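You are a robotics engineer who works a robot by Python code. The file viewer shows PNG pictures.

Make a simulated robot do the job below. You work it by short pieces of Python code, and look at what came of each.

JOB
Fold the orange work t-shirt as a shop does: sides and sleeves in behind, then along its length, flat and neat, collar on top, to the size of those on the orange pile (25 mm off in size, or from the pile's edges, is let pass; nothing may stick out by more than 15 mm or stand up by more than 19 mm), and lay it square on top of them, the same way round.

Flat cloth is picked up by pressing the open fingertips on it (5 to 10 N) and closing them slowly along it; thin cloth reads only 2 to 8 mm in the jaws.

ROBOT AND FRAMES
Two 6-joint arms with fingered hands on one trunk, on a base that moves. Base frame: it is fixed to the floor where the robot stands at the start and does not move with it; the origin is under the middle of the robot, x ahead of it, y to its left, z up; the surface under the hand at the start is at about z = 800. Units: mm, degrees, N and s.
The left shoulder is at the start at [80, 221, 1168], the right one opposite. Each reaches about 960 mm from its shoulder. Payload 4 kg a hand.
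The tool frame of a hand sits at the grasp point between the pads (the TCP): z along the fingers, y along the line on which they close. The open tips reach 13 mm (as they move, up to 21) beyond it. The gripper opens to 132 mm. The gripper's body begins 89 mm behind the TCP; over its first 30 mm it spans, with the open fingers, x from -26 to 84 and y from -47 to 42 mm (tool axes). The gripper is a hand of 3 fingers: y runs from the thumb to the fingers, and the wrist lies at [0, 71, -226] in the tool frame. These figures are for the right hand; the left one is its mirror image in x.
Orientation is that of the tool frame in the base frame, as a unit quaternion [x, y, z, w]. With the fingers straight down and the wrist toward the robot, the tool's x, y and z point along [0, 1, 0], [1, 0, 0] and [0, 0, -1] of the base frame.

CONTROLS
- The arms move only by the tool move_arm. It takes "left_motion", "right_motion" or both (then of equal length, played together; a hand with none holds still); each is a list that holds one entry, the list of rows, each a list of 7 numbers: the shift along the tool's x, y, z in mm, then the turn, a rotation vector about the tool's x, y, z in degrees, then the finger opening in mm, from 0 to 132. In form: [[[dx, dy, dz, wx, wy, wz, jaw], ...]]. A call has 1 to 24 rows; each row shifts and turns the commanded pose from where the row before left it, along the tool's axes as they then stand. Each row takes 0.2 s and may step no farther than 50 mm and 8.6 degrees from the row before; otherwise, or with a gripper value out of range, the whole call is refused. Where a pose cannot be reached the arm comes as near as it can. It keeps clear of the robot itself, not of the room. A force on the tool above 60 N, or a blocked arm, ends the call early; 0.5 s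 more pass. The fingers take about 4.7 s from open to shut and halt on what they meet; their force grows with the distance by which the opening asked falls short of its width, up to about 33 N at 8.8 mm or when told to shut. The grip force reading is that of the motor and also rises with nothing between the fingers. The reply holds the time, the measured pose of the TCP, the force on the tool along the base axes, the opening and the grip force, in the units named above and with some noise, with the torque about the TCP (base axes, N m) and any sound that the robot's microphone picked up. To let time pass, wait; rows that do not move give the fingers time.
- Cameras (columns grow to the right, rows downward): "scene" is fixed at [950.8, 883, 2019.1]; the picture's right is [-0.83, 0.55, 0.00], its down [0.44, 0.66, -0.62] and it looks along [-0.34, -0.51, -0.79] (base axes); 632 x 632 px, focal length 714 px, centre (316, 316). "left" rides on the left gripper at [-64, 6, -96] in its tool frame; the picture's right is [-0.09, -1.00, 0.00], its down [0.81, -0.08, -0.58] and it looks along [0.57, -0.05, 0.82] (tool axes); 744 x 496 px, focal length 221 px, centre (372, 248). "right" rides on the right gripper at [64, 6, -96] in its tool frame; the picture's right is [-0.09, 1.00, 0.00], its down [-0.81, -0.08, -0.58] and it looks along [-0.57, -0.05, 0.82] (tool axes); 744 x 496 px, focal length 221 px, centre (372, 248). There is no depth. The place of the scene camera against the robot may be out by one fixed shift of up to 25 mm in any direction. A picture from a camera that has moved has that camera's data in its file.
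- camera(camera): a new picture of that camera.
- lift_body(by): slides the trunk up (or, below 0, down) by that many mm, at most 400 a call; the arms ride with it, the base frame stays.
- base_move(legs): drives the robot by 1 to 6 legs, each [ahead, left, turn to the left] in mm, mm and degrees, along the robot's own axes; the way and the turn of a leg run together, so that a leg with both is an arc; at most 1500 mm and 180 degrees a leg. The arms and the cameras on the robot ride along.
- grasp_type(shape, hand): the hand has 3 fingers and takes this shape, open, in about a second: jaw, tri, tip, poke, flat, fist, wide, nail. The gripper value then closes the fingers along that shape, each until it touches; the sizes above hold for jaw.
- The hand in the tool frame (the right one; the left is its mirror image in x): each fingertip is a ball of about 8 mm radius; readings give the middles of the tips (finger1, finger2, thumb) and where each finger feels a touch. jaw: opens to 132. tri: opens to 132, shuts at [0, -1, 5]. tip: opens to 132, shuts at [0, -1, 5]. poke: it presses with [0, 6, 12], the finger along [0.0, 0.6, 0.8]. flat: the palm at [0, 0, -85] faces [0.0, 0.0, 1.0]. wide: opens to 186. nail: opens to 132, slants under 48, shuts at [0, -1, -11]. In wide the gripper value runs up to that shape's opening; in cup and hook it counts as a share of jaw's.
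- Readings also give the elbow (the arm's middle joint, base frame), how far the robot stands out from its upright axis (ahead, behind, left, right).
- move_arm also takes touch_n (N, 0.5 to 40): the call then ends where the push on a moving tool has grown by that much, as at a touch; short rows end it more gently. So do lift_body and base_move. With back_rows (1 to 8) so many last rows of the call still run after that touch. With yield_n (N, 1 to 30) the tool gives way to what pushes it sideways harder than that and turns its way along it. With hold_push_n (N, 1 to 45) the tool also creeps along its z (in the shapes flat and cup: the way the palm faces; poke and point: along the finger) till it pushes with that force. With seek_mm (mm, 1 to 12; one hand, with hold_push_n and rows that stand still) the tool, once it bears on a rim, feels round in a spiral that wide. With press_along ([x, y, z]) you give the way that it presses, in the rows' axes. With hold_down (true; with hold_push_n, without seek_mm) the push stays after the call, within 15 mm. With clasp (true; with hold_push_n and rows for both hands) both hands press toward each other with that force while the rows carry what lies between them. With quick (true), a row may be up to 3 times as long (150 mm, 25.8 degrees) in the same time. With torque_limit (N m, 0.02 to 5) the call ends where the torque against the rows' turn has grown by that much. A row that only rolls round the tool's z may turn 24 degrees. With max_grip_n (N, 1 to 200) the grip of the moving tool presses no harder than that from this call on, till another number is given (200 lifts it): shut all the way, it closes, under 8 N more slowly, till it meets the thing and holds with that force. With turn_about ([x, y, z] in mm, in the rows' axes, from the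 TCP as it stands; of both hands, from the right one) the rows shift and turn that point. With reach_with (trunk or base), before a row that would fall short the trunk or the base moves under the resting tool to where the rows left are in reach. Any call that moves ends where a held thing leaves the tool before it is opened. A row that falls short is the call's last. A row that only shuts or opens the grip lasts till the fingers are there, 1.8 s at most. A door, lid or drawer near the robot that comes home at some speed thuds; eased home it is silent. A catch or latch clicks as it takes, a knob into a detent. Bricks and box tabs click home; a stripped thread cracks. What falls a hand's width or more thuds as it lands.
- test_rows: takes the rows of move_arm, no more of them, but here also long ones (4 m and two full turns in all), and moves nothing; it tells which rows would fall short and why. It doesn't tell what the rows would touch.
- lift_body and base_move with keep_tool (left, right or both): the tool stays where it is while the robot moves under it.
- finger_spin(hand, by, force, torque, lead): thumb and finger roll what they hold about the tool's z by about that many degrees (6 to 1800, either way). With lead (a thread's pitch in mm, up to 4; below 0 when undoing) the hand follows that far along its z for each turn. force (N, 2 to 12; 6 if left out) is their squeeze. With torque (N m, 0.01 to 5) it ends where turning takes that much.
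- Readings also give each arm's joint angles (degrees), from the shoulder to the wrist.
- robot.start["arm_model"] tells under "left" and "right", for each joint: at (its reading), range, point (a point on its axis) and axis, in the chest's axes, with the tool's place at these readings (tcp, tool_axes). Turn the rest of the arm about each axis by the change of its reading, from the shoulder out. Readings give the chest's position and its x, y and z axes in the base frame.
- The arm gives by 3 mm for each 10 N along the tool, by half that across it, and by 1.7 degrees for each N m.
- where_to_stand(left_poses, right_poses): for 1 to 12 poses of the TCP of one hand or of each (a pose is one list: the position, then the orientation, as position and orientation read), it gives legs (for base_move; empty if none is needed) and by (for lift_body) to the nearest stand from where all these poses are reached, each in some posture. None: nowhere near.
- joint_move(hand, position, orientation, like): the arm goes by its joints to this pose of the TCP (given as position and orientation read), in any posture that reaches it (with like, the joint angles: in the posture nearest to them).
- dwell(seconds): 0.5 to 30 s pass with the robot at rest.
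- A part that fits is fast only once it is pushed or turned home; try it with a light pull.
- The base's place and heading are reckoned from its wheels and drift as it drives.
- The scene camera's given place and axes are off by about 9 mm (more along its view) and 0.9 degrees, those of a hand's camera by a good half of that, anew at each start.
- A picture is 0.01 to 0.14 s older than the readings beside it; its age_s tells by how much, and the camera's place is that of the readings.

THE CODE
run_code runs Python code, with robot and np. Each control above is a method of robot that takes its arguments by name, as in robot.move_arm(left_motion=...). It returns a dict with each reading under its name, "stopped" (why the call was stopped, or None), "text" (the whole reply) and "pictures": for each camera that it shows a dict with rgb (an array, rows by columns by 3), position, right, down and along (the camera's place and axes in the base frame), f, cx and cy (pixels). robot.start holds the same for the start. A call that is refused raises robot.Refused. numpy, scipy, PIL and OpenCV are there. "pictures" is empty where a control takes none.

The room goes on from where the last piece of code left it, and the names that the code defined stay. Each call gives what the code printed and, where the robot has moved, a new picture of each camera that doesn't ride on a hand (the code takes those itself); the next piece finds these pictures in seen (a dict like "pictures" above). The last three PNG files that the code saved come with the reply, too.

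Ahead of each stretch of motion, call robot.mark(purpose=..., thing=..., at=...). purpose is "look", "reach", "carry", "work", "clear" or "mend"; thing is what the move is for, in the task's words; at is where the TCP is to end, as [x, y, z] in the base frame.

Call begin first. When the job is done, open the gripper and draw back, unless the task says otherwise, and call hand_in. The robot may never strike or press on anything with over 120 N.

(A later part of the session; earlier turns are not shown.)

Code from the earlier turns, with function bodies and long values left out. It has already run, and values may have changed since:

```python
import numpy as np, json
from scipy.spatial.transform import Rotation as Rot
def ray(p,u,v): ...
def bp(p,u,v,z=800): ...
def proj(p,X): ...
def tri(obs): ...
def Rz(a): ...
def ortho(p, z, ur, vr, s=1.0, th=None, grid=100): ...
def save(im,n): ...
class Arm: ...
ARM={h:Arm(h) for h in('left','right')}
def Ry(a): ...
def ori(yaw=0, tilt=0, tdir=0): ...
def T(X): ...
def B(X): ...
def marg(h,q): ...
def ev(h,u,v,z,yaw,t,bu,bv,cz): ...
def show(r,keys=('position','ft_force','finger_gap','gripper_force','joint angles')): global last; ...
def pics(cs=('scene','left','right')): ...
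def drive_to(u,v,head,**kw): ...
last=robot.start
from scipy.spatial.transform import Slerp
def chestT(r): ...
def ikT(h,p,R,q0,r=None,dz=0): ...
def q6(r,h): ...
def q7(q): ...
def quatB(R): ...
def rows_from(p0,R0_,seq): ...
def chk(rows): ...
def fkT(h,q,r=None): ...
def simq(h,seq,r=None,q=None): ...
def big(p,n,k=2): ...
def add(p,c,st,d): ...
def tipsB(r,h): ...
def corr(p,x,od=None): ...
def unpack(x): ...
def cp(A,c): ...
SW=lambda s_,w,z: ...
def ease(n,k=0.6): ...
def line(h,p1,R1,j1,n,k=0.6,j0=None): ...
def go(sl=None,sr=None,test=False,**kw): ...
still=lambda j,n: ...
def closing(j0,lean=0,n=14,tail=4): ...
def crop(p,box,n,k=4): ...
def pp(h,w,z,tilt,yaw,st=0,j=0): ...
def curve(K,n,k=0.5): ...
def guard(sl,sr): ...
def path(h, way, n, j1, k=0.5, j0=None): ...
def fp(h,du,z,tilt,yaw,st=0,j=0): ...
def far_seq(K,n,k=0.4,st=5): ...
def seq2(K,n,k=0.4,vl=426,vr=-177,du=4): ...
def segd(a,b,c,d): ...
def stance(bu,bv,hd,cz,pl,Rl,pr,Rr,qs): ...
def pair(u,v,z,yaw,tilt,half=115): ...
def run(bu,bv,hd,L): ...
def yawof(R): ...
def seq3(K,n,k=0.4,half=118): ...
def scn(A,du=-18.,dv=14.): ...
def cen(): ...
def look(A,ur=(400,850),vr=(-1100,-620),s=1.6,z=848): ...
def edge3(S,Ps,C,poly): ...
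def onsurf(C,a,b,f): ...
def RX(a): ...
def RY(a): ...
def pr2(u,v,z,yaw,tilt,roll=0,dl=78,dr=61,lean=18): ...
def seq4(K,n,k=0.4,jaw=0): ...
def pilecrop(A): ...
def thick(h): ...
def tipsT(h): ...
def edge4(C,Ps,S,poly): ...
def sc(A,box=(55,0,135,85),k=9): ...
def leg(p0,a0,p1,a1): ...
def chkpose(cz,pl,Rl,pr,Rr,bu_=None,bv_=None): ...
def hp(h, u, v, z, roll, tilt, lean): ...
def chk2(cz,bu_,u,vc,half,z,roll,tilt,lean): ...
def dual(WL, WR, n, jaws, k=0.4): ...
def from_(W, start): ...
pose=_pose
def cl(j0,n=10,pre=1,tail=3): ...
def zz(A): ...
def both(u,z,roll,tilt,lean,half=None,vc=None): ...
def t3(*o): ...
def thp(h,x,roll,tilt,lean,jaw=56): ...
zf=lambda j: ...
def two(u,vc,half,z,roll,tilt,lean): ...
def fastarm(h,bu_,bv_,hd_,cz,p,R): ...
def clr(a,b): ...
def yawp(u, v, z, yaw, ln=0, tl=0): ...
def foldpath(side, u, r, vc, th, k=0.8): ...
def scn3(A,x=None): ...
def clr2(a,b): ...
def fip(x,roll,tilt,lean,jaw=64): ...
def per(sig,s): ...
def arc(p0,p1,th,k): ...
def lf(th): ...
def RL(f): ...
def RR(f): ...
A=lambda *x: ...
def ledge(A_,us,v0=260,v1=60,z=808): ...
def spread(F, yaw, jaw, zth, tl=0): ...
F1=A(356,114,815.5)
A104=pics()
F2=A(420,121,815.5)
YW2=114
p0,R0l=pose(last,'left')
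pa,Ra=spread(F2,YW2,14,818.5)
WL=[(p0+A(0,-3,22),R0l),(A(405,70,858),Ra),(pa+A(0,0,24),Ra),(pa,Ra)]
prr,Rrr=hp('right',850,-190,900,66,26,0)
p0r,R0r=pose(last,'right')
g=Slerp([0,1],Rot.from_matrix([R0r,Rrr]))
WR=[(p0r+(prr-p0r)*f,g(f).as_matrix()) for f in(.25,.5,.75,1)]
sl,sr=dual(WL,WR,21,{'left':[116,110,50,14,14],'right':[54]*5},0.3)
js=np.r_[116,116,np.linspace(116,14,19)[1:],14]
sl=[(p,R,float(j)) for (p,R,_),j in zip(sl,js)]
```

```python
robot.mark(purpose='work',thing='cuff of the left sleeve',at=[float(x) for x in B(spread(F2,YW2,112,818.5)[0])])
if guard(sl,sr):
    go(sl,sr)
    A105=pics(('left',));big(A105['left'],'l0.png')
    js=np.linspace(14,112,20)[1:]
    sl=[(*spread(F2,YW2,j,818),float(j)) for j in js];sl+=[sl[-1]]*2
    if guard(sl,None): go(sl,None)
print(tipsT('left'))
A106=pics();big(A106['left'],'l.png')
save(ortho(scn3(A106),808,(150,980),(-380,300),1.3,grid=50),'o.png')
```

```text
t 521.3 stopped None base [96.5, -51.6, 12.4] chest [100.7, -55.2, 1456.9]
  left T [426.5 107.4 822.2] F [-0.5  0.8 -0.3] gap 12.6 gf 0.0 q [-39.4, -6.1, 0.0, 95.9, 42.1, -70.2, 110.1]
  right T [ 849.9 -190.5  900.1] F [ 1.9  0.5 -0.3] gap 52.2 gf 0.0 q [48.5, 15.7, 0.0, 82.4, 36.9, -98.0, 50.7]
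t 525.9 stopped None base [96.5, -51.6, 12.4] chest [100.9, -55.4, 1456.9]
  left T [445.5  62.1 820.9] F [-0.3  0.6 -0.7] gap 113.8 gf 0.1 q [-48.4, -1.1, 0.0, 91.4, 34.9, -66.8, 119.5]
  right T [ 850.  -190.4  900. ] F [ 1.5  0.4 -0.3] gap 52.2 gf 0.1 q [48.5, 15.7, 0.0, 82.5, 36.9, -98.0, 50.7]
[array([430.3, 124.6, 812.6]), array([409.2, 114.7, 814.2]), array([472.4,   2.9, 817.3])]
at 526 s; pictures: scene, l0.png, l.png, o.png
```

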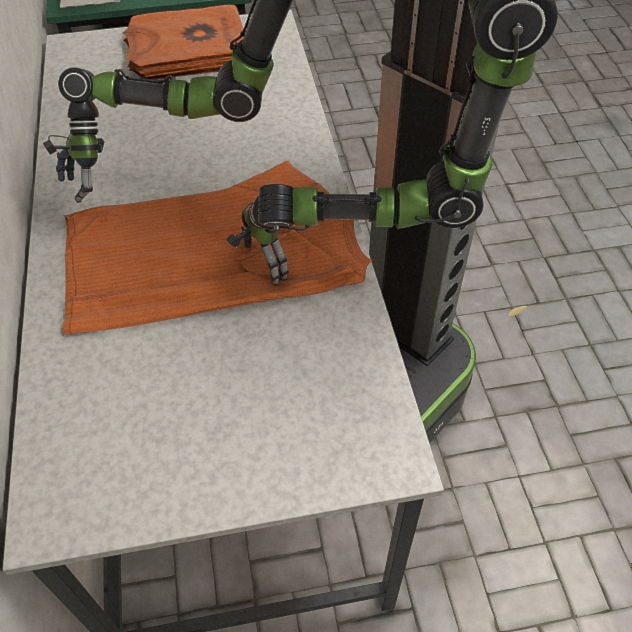

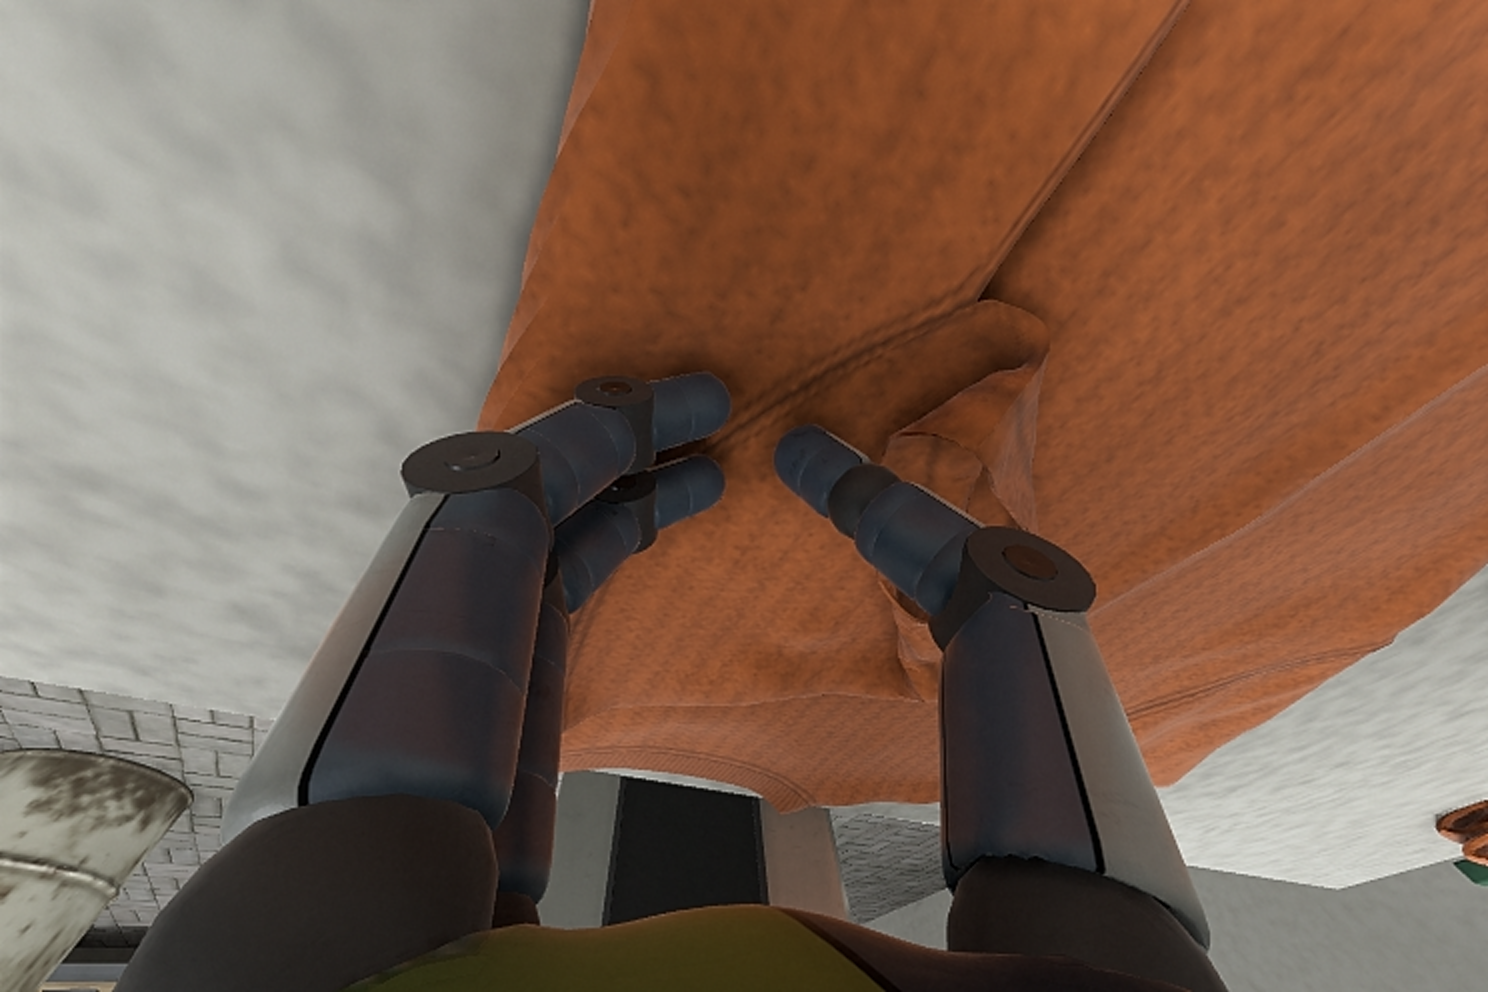

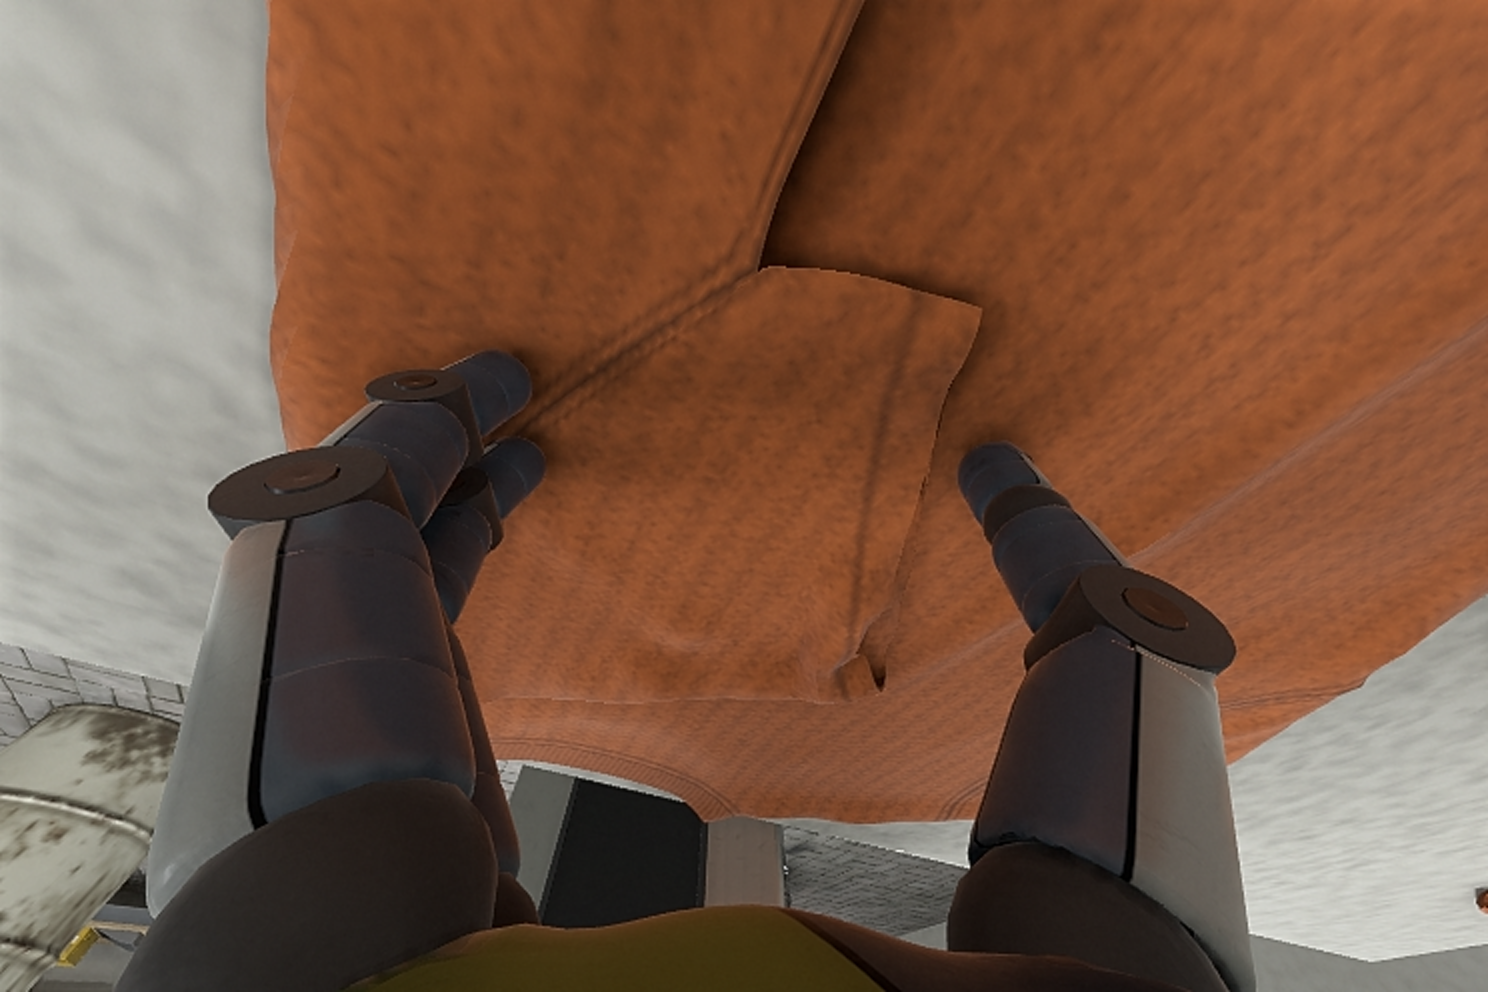

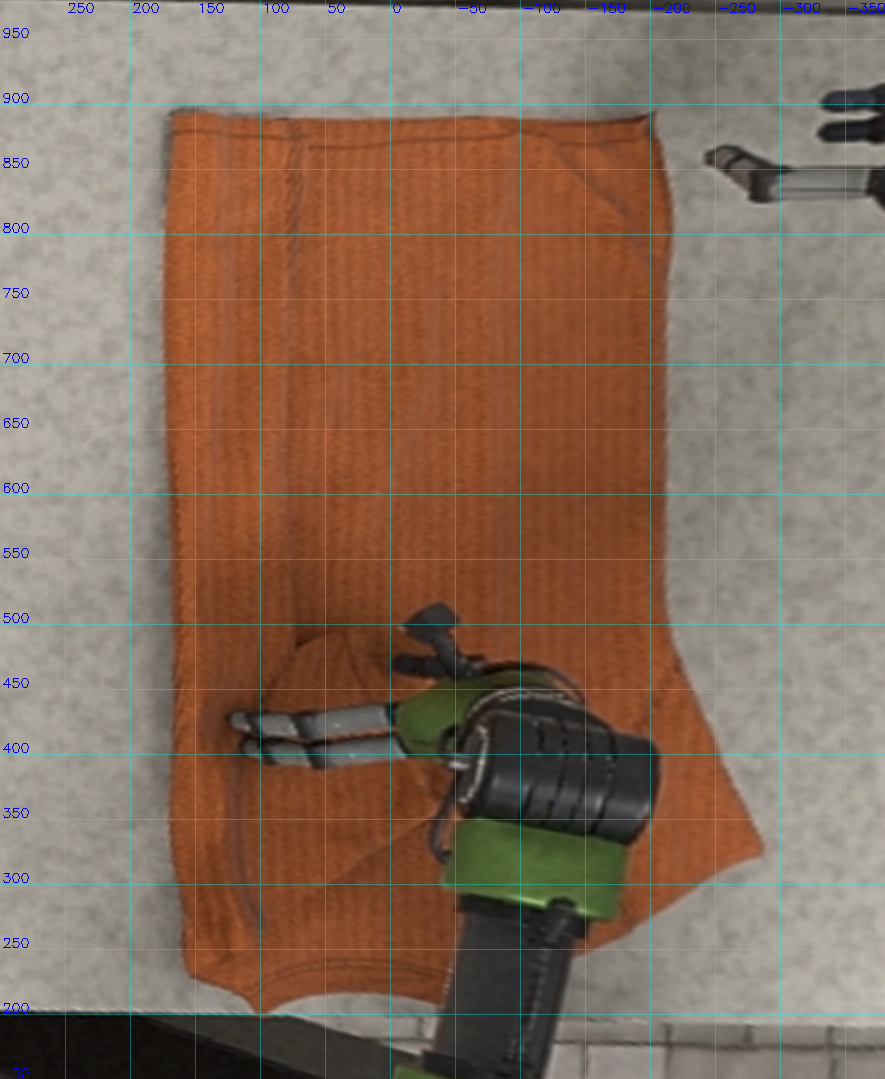

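```python
print(ledge(A106,range(240,900,50)))
print(ledge(A106,range(260,900,40),-330,-100))
save(ortho(cp(A106,'right'),808,(700,940),(-300,-40),3,grid=20),'o.png')
def RLr(f): return yawp(0,0,0,112-16*f,ln=6*f,tl=4)[1]
def RRr(f): return hp('right',0,0,0,80,20,0)[1]
PN0,PN1=A(350,-268,815),A(350,40,830);PF0,PF1=A(840,-208,815),A(840,-12,828)
res=[]
for hd_ in(25,35,45):
  for bu_ in(110,135):
    for bv_ in(-150,-200,-250,-300):
        ms=[];cs=[]
        for th in(0,60,120,180):
            f=th/180
            a=fastarm('left',bu_,bv_,hd_,1457,arc(PN0,PN1,th,.55),RLr(f));b=fastarm('right',bu_,bv_,hd_,1457,arc(PF0,PF1,th,.55),RRr(f))
            ms.append((round(a[0]),round(b[0])));cs.append(round(clr2(a[1],b[1])[0]))
        print(hd_,bu_,bv_,ms,cs)
```

```text
240:158.0 290:159.5 340:168.5 390:167.5 440:165.0 490:166.0 540:168.0 590:168.5 640:172.0 690:173.0 740:174.5 790:174.0 840:171.0 890:166.5
260:-174.5 300:-237.5 340:-282.0 380:-261.0 420:-245.5 460:-226.5 500:-213.0 540:-209.5 580:-210.0 620:-209.5 660:-209.0 700:-210.5 740:-210.0 780:-214.0 820:-215.5 860:-207.5
25 110 -150 [(30, 27), (39, 40), (35, 31), (32, 11)] [188, 192, 290, 356]
25 110 -200 [(35, 25), (46, 36), (29, 23), (25, 1)] [213, 222, 322, 385]
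25 110 -250 [(42, 20), (45, 29), (22, 13), (18, -9)] [241, 254, 351, 414]
25 110 -300 [(51, 14), (40, 21), (15, 2), (13, -22)] [273, 286, 379, 424]
25 135 -150 [(27, 37), (35, 41), (35, 41), (33, 20)] [182, 191, 292, 357]
25 135 -200 [(32, 34), (43, 45), (30, 32), (25, 10)] [208, 223, 324, 384]
25 135 -250 [(39, 29), (40, 39), (23, 22), (18, -1)] [238, 255, 353, 410]
25 135 -300 [(47, 23), (37, 30), (14, 11), (12, -14)] [270, 287, 378, 430]
35 110 -150 [(25, 38), (34, 38), (32, 45), (30, 26)] [168, 172, 272, 339]
35 110 -200 [(31, 36), (42, 42), (26, 38), (24, 17)] [191, 203, 305, 368]
35 110 -250 [(38, 33), (41, 44), (20, 29), (18, 7)] [219, 235, 335, 394]
35 110 -300 [(46, 28), (37, 36), (14, 19), (14, -5)] [250, 267, 363, 424]
35 135 -150 [(23, 40), (32, 37), (33, 44), (30, 34)] [164, 171, 275, 343]
35 135 -200 [(28, 44), (39, 41), (27, 48), (24, 25)] [188, 204, 309, 371]
35 135 -250 [(35, 42), (43, 45), (21, 38), (18, 15)] [218, 237, 339, 396]
35 135 -300 [(44, 37), (38, 45), (14, 27), (13, 3)] [250, 270, 366, 418]
45 110 -150 [(21, 37), (30, 34), (29, 42), (28, 38)] [153, 151, 250, 319]
45 110 -200 [(27, 41), (37, 39), (24, 46), (23, 31)] [170, 181, 285, 351]
45 110 -250 [(33, 43), (39, 43), (19, 44), (18, 21)] [197, 213, 318, 378]
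45 110 -300 [(41, 39), (34, 47), (14, 34), (14, 10)] [227, 247, 347, 402]
45 135 -150 [(18, 36), (28, 34), (30, 41), (28, 47)] [149, 150, 253, 324]
45 135 -200 [(24, 40), (35, 38), (24, 45), (23, 39)] [168, 181, 289, 356]
45 135 -250 [(31, 45), (40, 42), (19, 49), (17, 29)] [196, 216, 323, 383]
45 135 -300 [(40, 48), (35, 46), (13, 43), (13, 18)] [228, 250, 352, 405]
at 526 s; pictures: o.png
```

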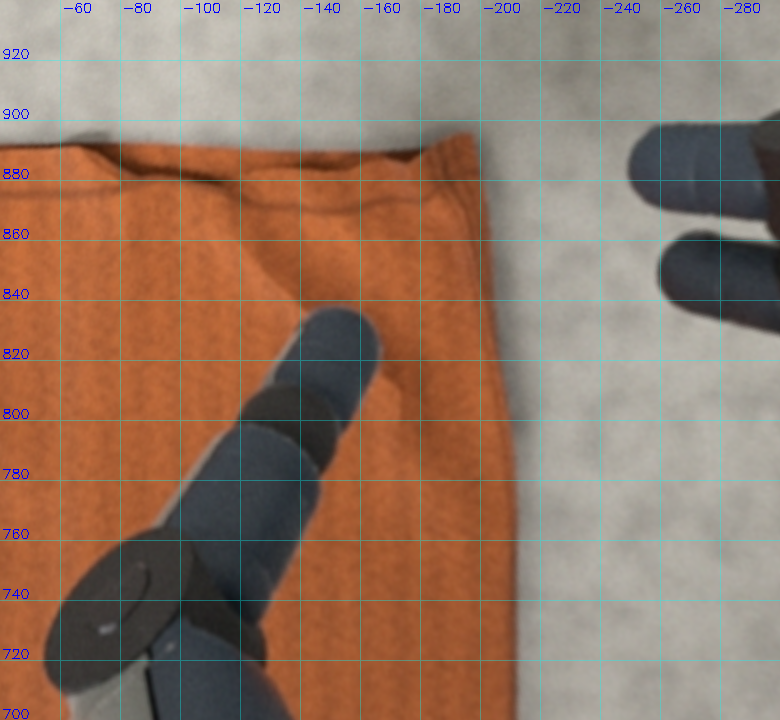

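```python
p0,R0l=pose(last,'left')
pl,Rl=A(342,-48,885),RLr(0)
a=fastarm('left',109,-10,35.4,1457,pl,Rl);b=fastarm('right',109,-10,35.4,1457,*pose(last,'right'))
print(a[0],b[0],clr2(a[1],b[1]))
g=Slerp([0,1],Rot.from_matrix([R0l,Rl]))
sl,_=dual([(p0+A(-2,-2,28),R0l),(A(400,15,878),g(.5).as_matrix()),(pl,Rl)],None,14,[112,112,70,44],0.5)
js=np.r_[112,112,np.linspace(112,46,13)[1:]]
sl=[(p,R,float(j)) for (p,R,_),j in zip(sl,js)]
robot.mark(purpose='reach',thing='right sleeve and right side of the t-shirt',at=[float(x) for x in B([352,-258,885])])
if a[0]>5 and clr2(a[1],b[1])[0]>150 and guard(sl,None):
    go(sl,None)
    x,y,h_=last['robot x, y, heading'];P=T([x,y,0])[:2]
    L=leg(P,h_+23,np.array([118.,-220]),35.4);print(L)
    r=robot.base_move(legs=[L],keep_tool='right');show(r)
    x,y,h_=last['robot x, y, heading'];print(T([x,y,0]),h_+23)
    A107=pics();big(A107['left'],'l.png');big(A107['right'],'r.png')
    save(ortho(scn3(A107),808,(150,980),(-380,300),1.3,grid=50),'o.png')
```

```text
34.06046990207352 18.321150102548927 (np.float64(228.9953207299184), 2, 0)
t 529.2 stopped None base [96.5, -51.6, 12.4] chest [100.4, -55.4, 1456.9]
  left T [342.2 -48.1 884.1] F [ 0.1  0.7 -0.8] gap 43.4 gf 0.0 q [-73.7, -9.6, 0.0, 110.4, 18.7, -63.2, 146.4]
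  right T [ 850.  -190.4  900. ] F [ 1.7  0.5 -0.6] gap 52.2 gf 0.0 q [48.5, 15.8, 0.0, 82.4, 36.8, -98.0, 50.7]
[-114.42530999684669, -176.56504476305335, 0.0]
t 534.2 stopped None base [22.6, -255.8, 12.4] chest [23.8, -251.6, 1456.9]
  left T [ 348.8 -258.9  884.7] F [-0.2  0.6 -1.2] gap 44.5 gf 0.1 q [-73.8, -9.3, 0.0, 110.3, 18.5, -63.8, 146.0]
  right T [ 847.1 -190.1  900.6] F [ 1.6 -0.3 -0.5] gap 52.2 gf 0.0 q [23.0, 14.1, 0.0, 84.7, 33.5, -83.9, 71.7]
[ 120.8 -226.6    0. ] 35.4
at 534 s; pictures: scene, l.png, r.png, o.png
```

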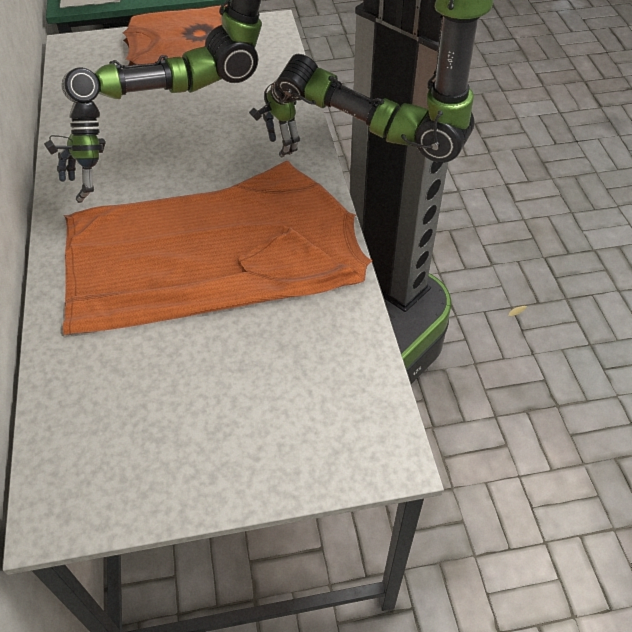

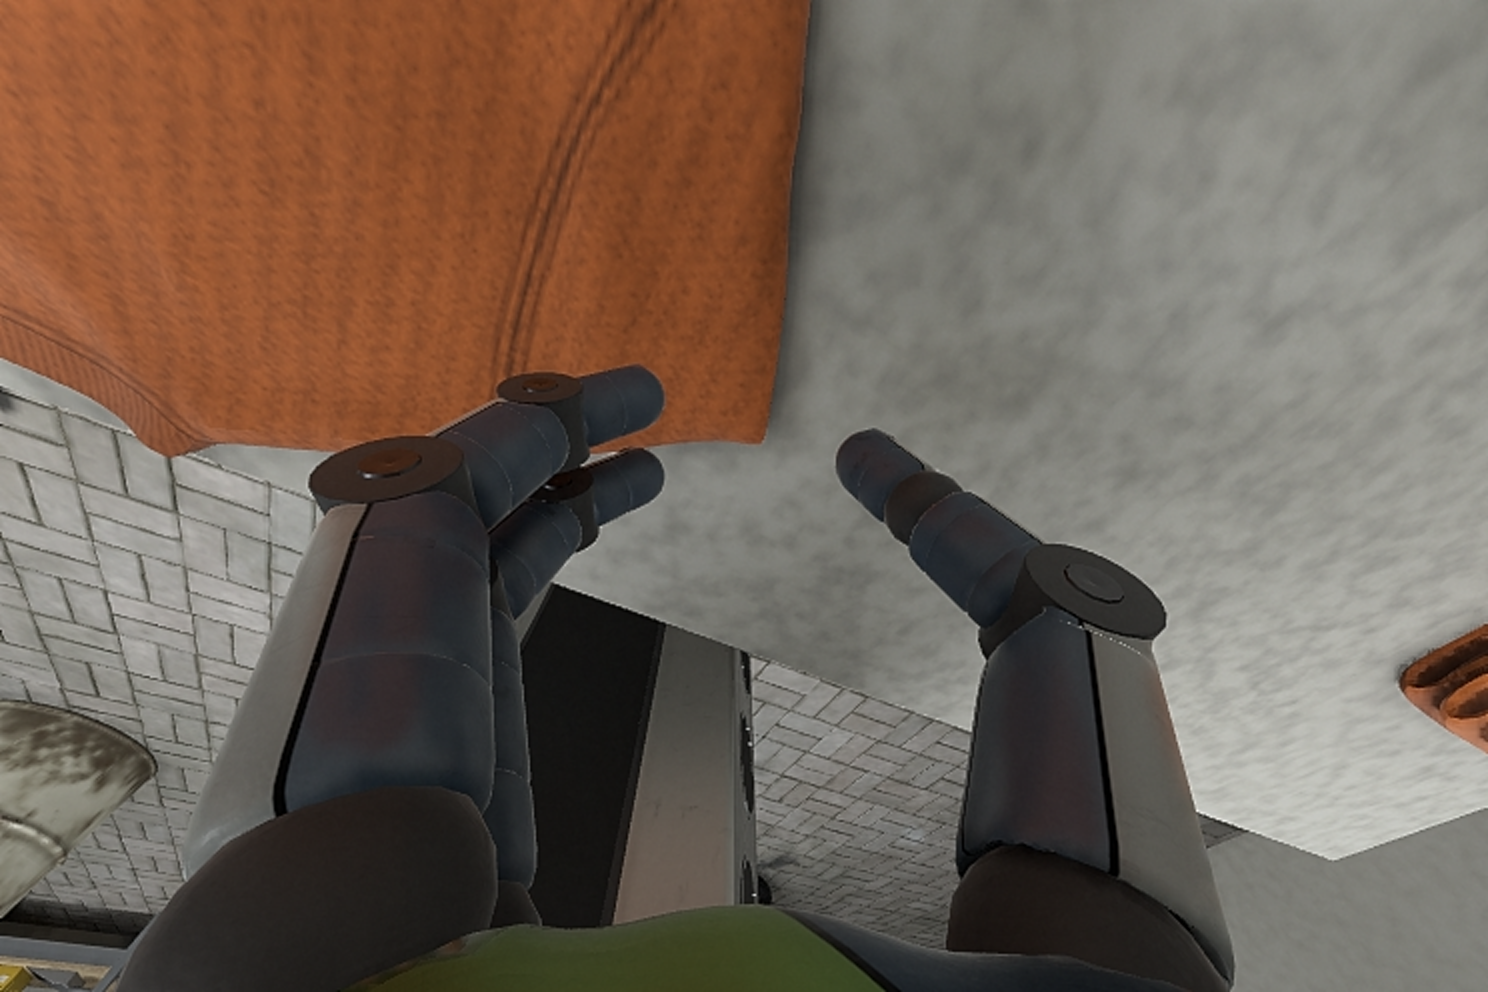

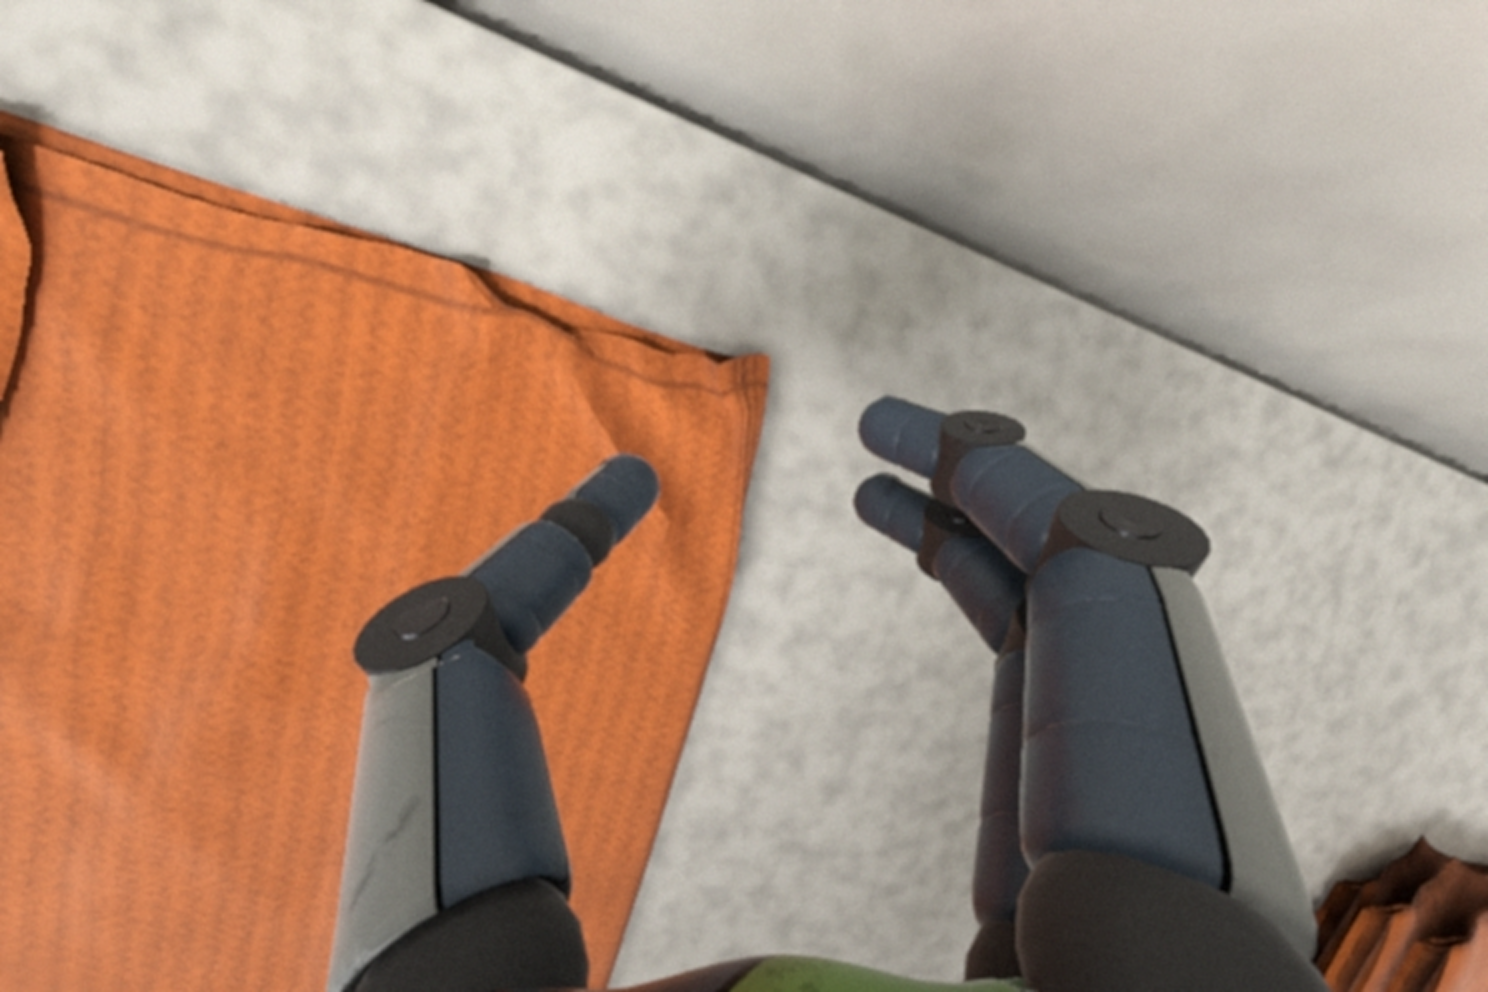

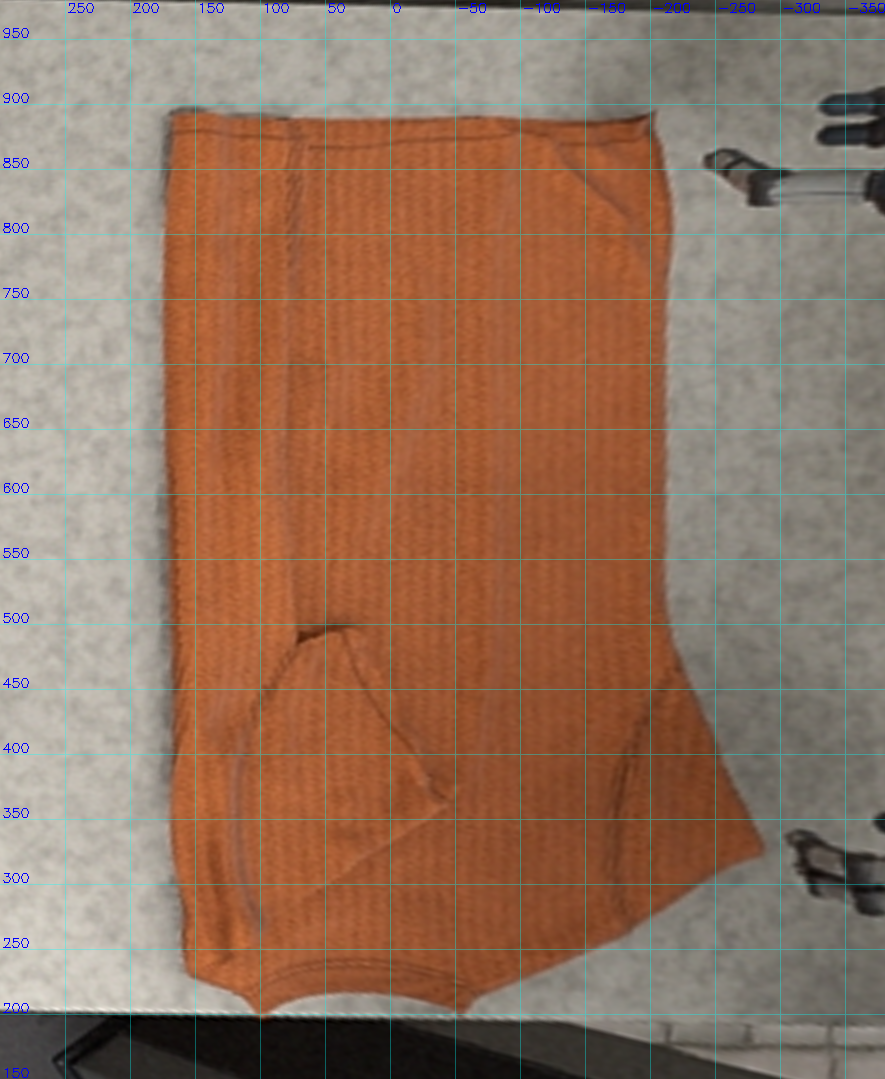

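```python
save(ortho(cp(A107,'left'),808,(200,520),(-340,-20),3,grid=20),'o.png')
save(ortho(cp(A107,'right'),807,(700,940),(-300,-40),3,grid=20),'o2.png')
save(ortho(scn3(A107),808,(200,520),(-340,-20),3,grid=20),'o3.png')
```

```text
at 534 s; pictures: o.png, o2.png, o3.png
```

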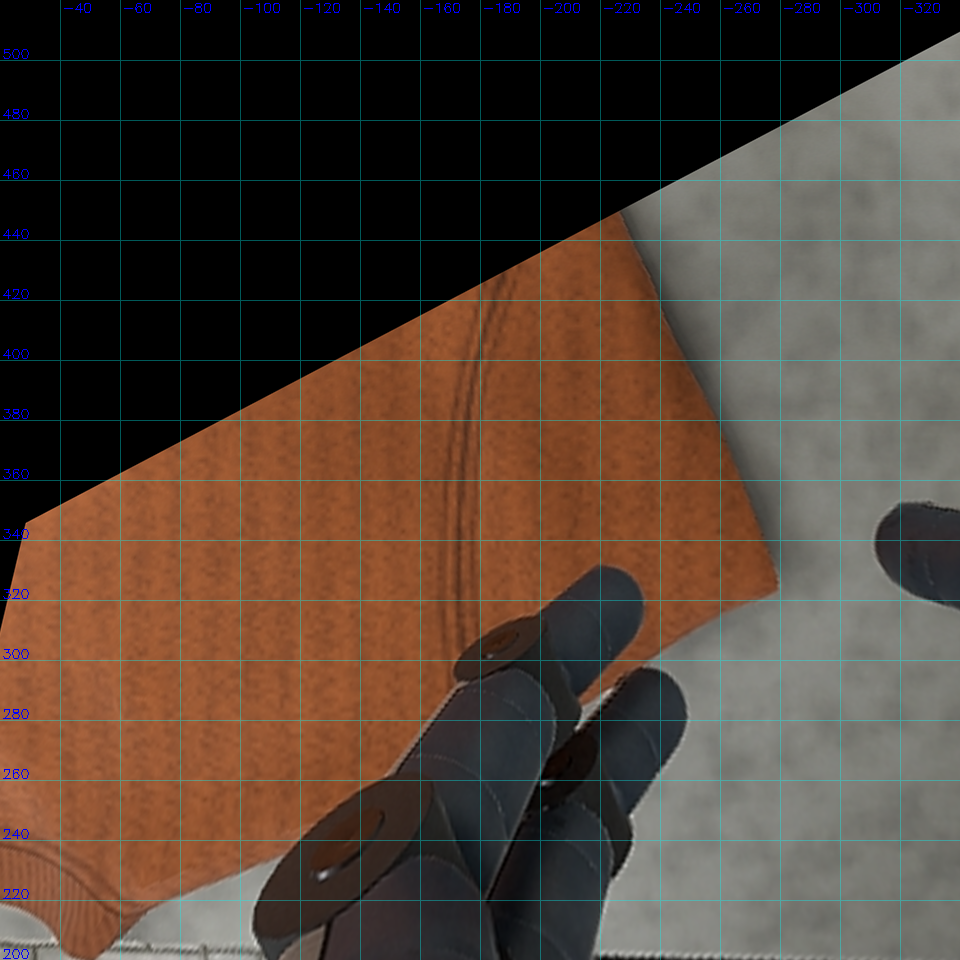

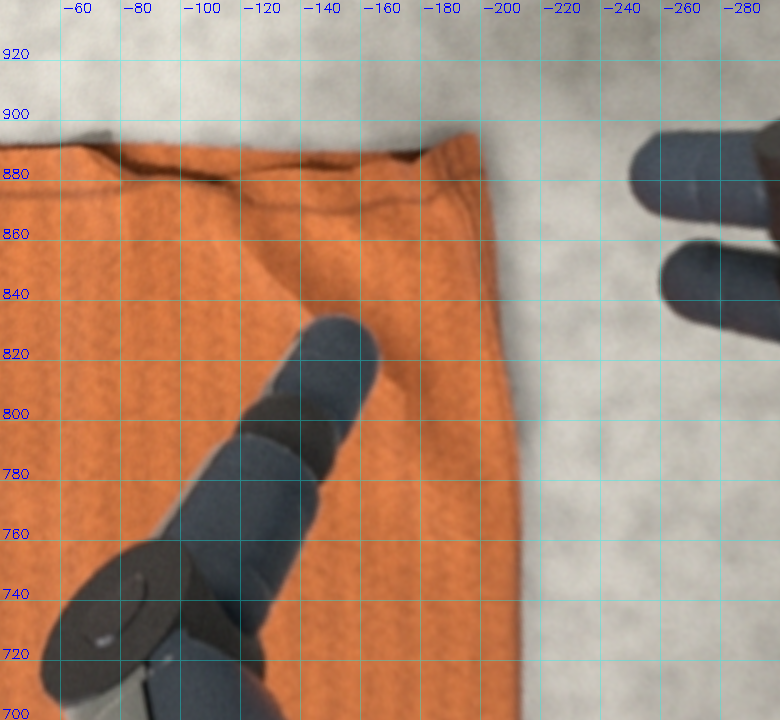

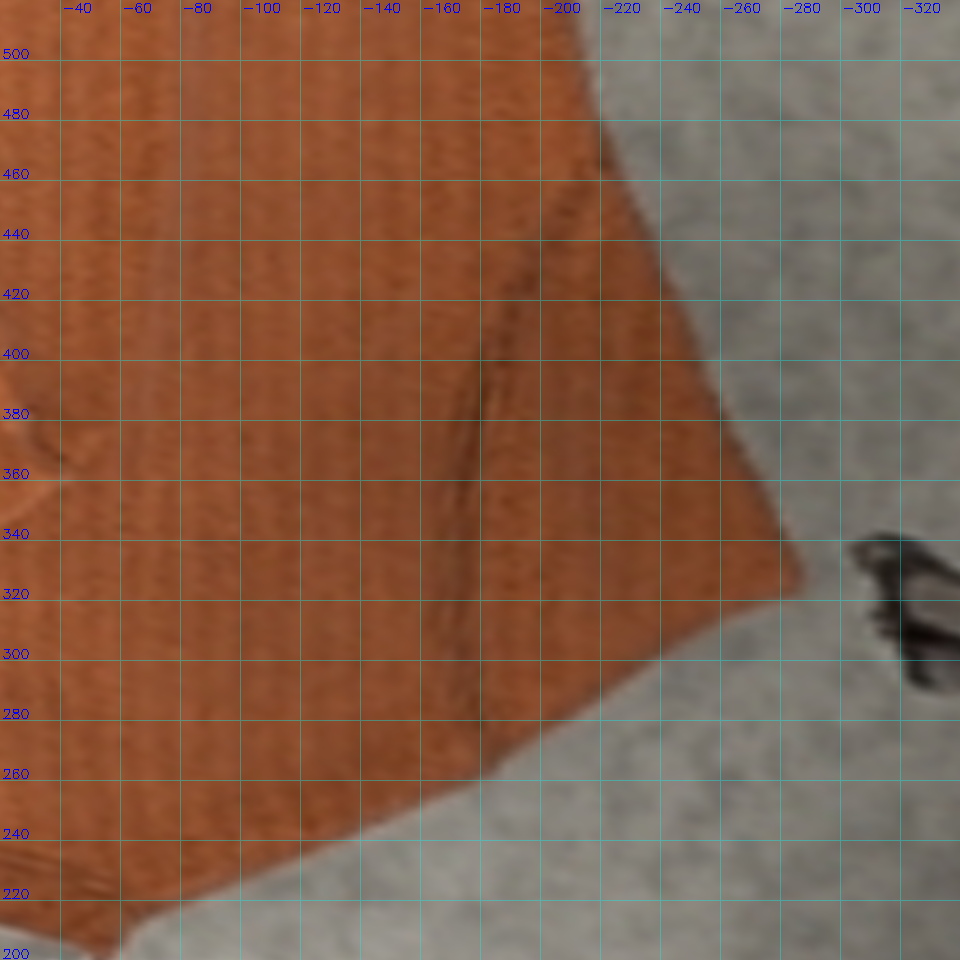

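```python
ST=(121,-226.6,35.4,1457)
for roll,tilt,lean,P in[(88,6,0,(848,-205,815)),(88,10,0,(848,-205,815)),(85,15,0,(848,-205,815)),(85,20,0,(848,-110,865)),(85,25,-10,(848,-15,828)),(85,30,-15,(848,-15,828)),(85,35,-20,(848,-15,828)),(85,25,0,(848,-15,828)),(85,25,0,(848,30,828)),(85,30,-10,(848,30,828)),(75,35,-10,(848,30,828))]:
    print(roll,tilt,lean,P,round(fastarm('right',*ST,*hp('right',*P,roll,tilt,lean))[0]))
for yaw,ln,tl,P in[(113,0,0,(350,-270,815)),(100,-15,0,(350,-110,900)),(80,-30,0,(350,45,830)),(68,-30,0,(350,45,830)),(68,-30,10,(350,45,830)),(68,-10,0,(350,45,830)),(66,0,0,(380,20,822)),(66,0,0,(400,60,822)),(66,0,0,(430,-30,822)),(66,0,0,(460,20,822))]:
    print(yaw,ln,tl,P,round(fastarm('left',*ST,*yawp(*P,yaw,ln,tl))[0]))
```

```text
88 6 0 (848, -205, 815) 22
88 10 0 (848, -205, 815) 28
85 15 0 (848, -205, 815) 33
85 20 0 (848, -110, 865) 43
85 25 -10 (848, -15, 828) 14
85 30 -15 (848, -15, 828) 12
85 35 -20 (848, -15, 828) 9
85 25 0 (848, -15, 828) 19
85 25 0 (848, 30, 828) 9
85 30 -10 (848, 30, 828) 6
75 35 -10 (848, 30, 828) 6
113 0 0 (350, -270, 815) 34
100 -15 0 (350, -110, 900) 24
80 -30 0 (350, 45, 830) -9
68 -30 0 (350, 45, 830) -14
68 -30 10 (350, 45, 830) -12
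68 -10 0 (350, 45, 830) -6
66 0 0 (380, 20, 822) 2
66 0 0 (400, 60, 822) 0
66 0 0 (430, -30, 822) 8
66 0 0 (460, 20, 822) 5
at 534 s; pictures: none, as the robot has not moved
```

```python
def qof(h,st,p,R):
    c=np.array([st[0],st[1],st[3]]);Q=Rz(np.radians(st[2]));b=None
    for sd in([-8,5,85,0,-90,0],[-60,-10,110,20,-70,120] if h=='left' else [40,10,85,30,-85,60]):
        q,e=ARM[h].ik(Q.T@(np.array(p)-c),Q.T@R,np.array(sd,float));m=marg(h,q)-e
        if b is None or m>b[0]: b=(round(m),q.round().tolist())
    return b
print([ (j.get('range')) for j in robot.start['arm_model']['left']['joints']] if 'joints' in robot.start['arm_model']['left'] else robot.start['arm_model']['left'].keys())
for yaw in(80,95,110):
  for ln in(-25,-10,5):
    for tl in(-10,5,20):
        print(yaw,ln,tl,qof('left',ST,*yawp(350,45,830,yaw,ln,tl)))
```

```text
dict_keys(['at', 'range', 'point', 'axis', 'slides', 'tcp', 'tool_axes'])
80 -25 -10 (-45, [-7.0, 1.0, 79.0, 54.0, -115.0, 68.0])
80 -25 5 (-30, [-3.0, -5.0, 87.0, 54.0, -115.0, 54.0])
80 -25 20 (-16, [3.0, -9.0, 91.0, 55.0, -115.0, 38.0])
80 -10 -10 (-22, [-13.0, -2.0, 89.0, 43.0, -115.0, 72.0])
80 -10 5 (1, [-7.0, -8.0, 98.0, 44.0, -114.0, 58.0])
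80 -10 20 (8, [-2.0, -15.0, 102.0, 47.0, -107.0, 43.0])
80 5 -10 (0, [-20.0, -3.0, 95.0, 32.0, -115.0, 75.0])
80 5 5 (10, [-17.0, -12.0, 105.0, 33.0, -105.0, 65.0])
80 5 20 (22, [-12.0, -21.0, 110.0, 36.0, -93.0, 52.0])
95 -25 -10 (-9, [-3.0, 1.0, 82.0, 57.0, -115.0, 80.0])
95 -25 5 (0, [2.0, -5.0, 88.0, 59.0, -115.0, 66.0])
95 -25 20 (2, [7.0, -10.0, 91.0, 61.0, -113.0, 50.0])
95 -10 -10 (3, [-10.0, -3.0, 92.0, 46.0, -112.0, 83.0])
95 -10 5 (9, [-5.0, -10.0, 99.0, 48.0, -106.0, 70.0])
95 -10 20 (14, [0.0, -17.0, 103.0, 52.0, -101.0, 53.0])
95 5 -10 (9, [-19.0, -6.0, 99.0, 33.0, -106.0, 87.0])
95 5 5 (19, [-15.0, -15.0, 107.0, 36.0, -96.0, 76.0])
95 5 20 (30, [-10.0, -23.0, 110.0, 41.0, -85.0, 61.0])
110 -25 -10 (6, [-1.0, -2.0, 86.0, 58.0, -109.0, 92.0])
110 -25 5 (8, [3.0, -7.0, 91.0, 62.0, -107.0, 78.0])
110 -25 20 (8, [9.0, -12.0, 92.0, 66.0, -107.0, 62.0])
110 -10 -10 (12, [-9.0, -6.0, 95.0, 46.0, -103.0, 95.0])
110 -10 5 (18, [-4.0, -13.0, 102.0, 51.0, -97.0, 81.0])
110 -10 20 (22, [2.0, -19.0, 103.0, 57.0, -93.0, 63.0])
110 5 -10 (18, [-19.0, -9.0, 102.0, 33.0, -97.0, 98.0])
110 5 5 (29, [-15.0, -18.0, 109.0, 37.0, -86.0, 86.0])
110 5 20 (36, [-9.0, -25.0, 111.0, 46.0, -75.0, 69.0])
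at 534 s; pictures: none, as the robot has not moved
```

```python
pl,Rl=yawp(350,-268,826,106,6,0);pr,Rr=hp('right',850,-203,824,88,7,3)
WL=[(pl+A(0,2,22),Rl),(pl,Rl)];WR=[(pr+A(0,2,22),Rr),(pr,Rr)]
sl,sr=dual(WL,WR,9,{'left':[44,32,32],'right':[52,34,34]},0.6)
robot.mark(purpose='reach',thing='right sleeve and right side of the t-shirt',at=[float(x) for x in B(pl)])
if guard(sl,sr): go(sl,sr)
print(tipsT('left'),tipsT('right'))
A108=pics();big(A108['left'],'l.png');big(A108['right'],'r.png')
```

```text
t 536.4 stopped None base [22.6, -255.7, 12.4] chest [24.3, -252.6, 1456.9]
  left T [ 350.5 -268.5  826. ] F [ 0.1  0.  -0.3] gap 33.4 gf 0.1 q [-75.3, -3.8, 0.0, 96.4, 19.1, -63.8, 141.2]
  right T [ 850.4 -203.3  823.7] F [0.2 0.2 0.4] gap 34.9 gf 0.0 q [27.6, 23.2, 0.0, 59.5, 43.5, -74.8, 85.2]
[array([ 356. , -241.8,  823.3]), array([ 332.8, -247.6,  823.3]), array([ 357.8, -292.4,  819.8])] [array([ 863.5, -227.2,  818.7]), array([ 839.8, -227.1,  815.2]), array([ 850.7, -176.9,  821.6])]
at 536 s; pictures: scene, l.png, r.png
```

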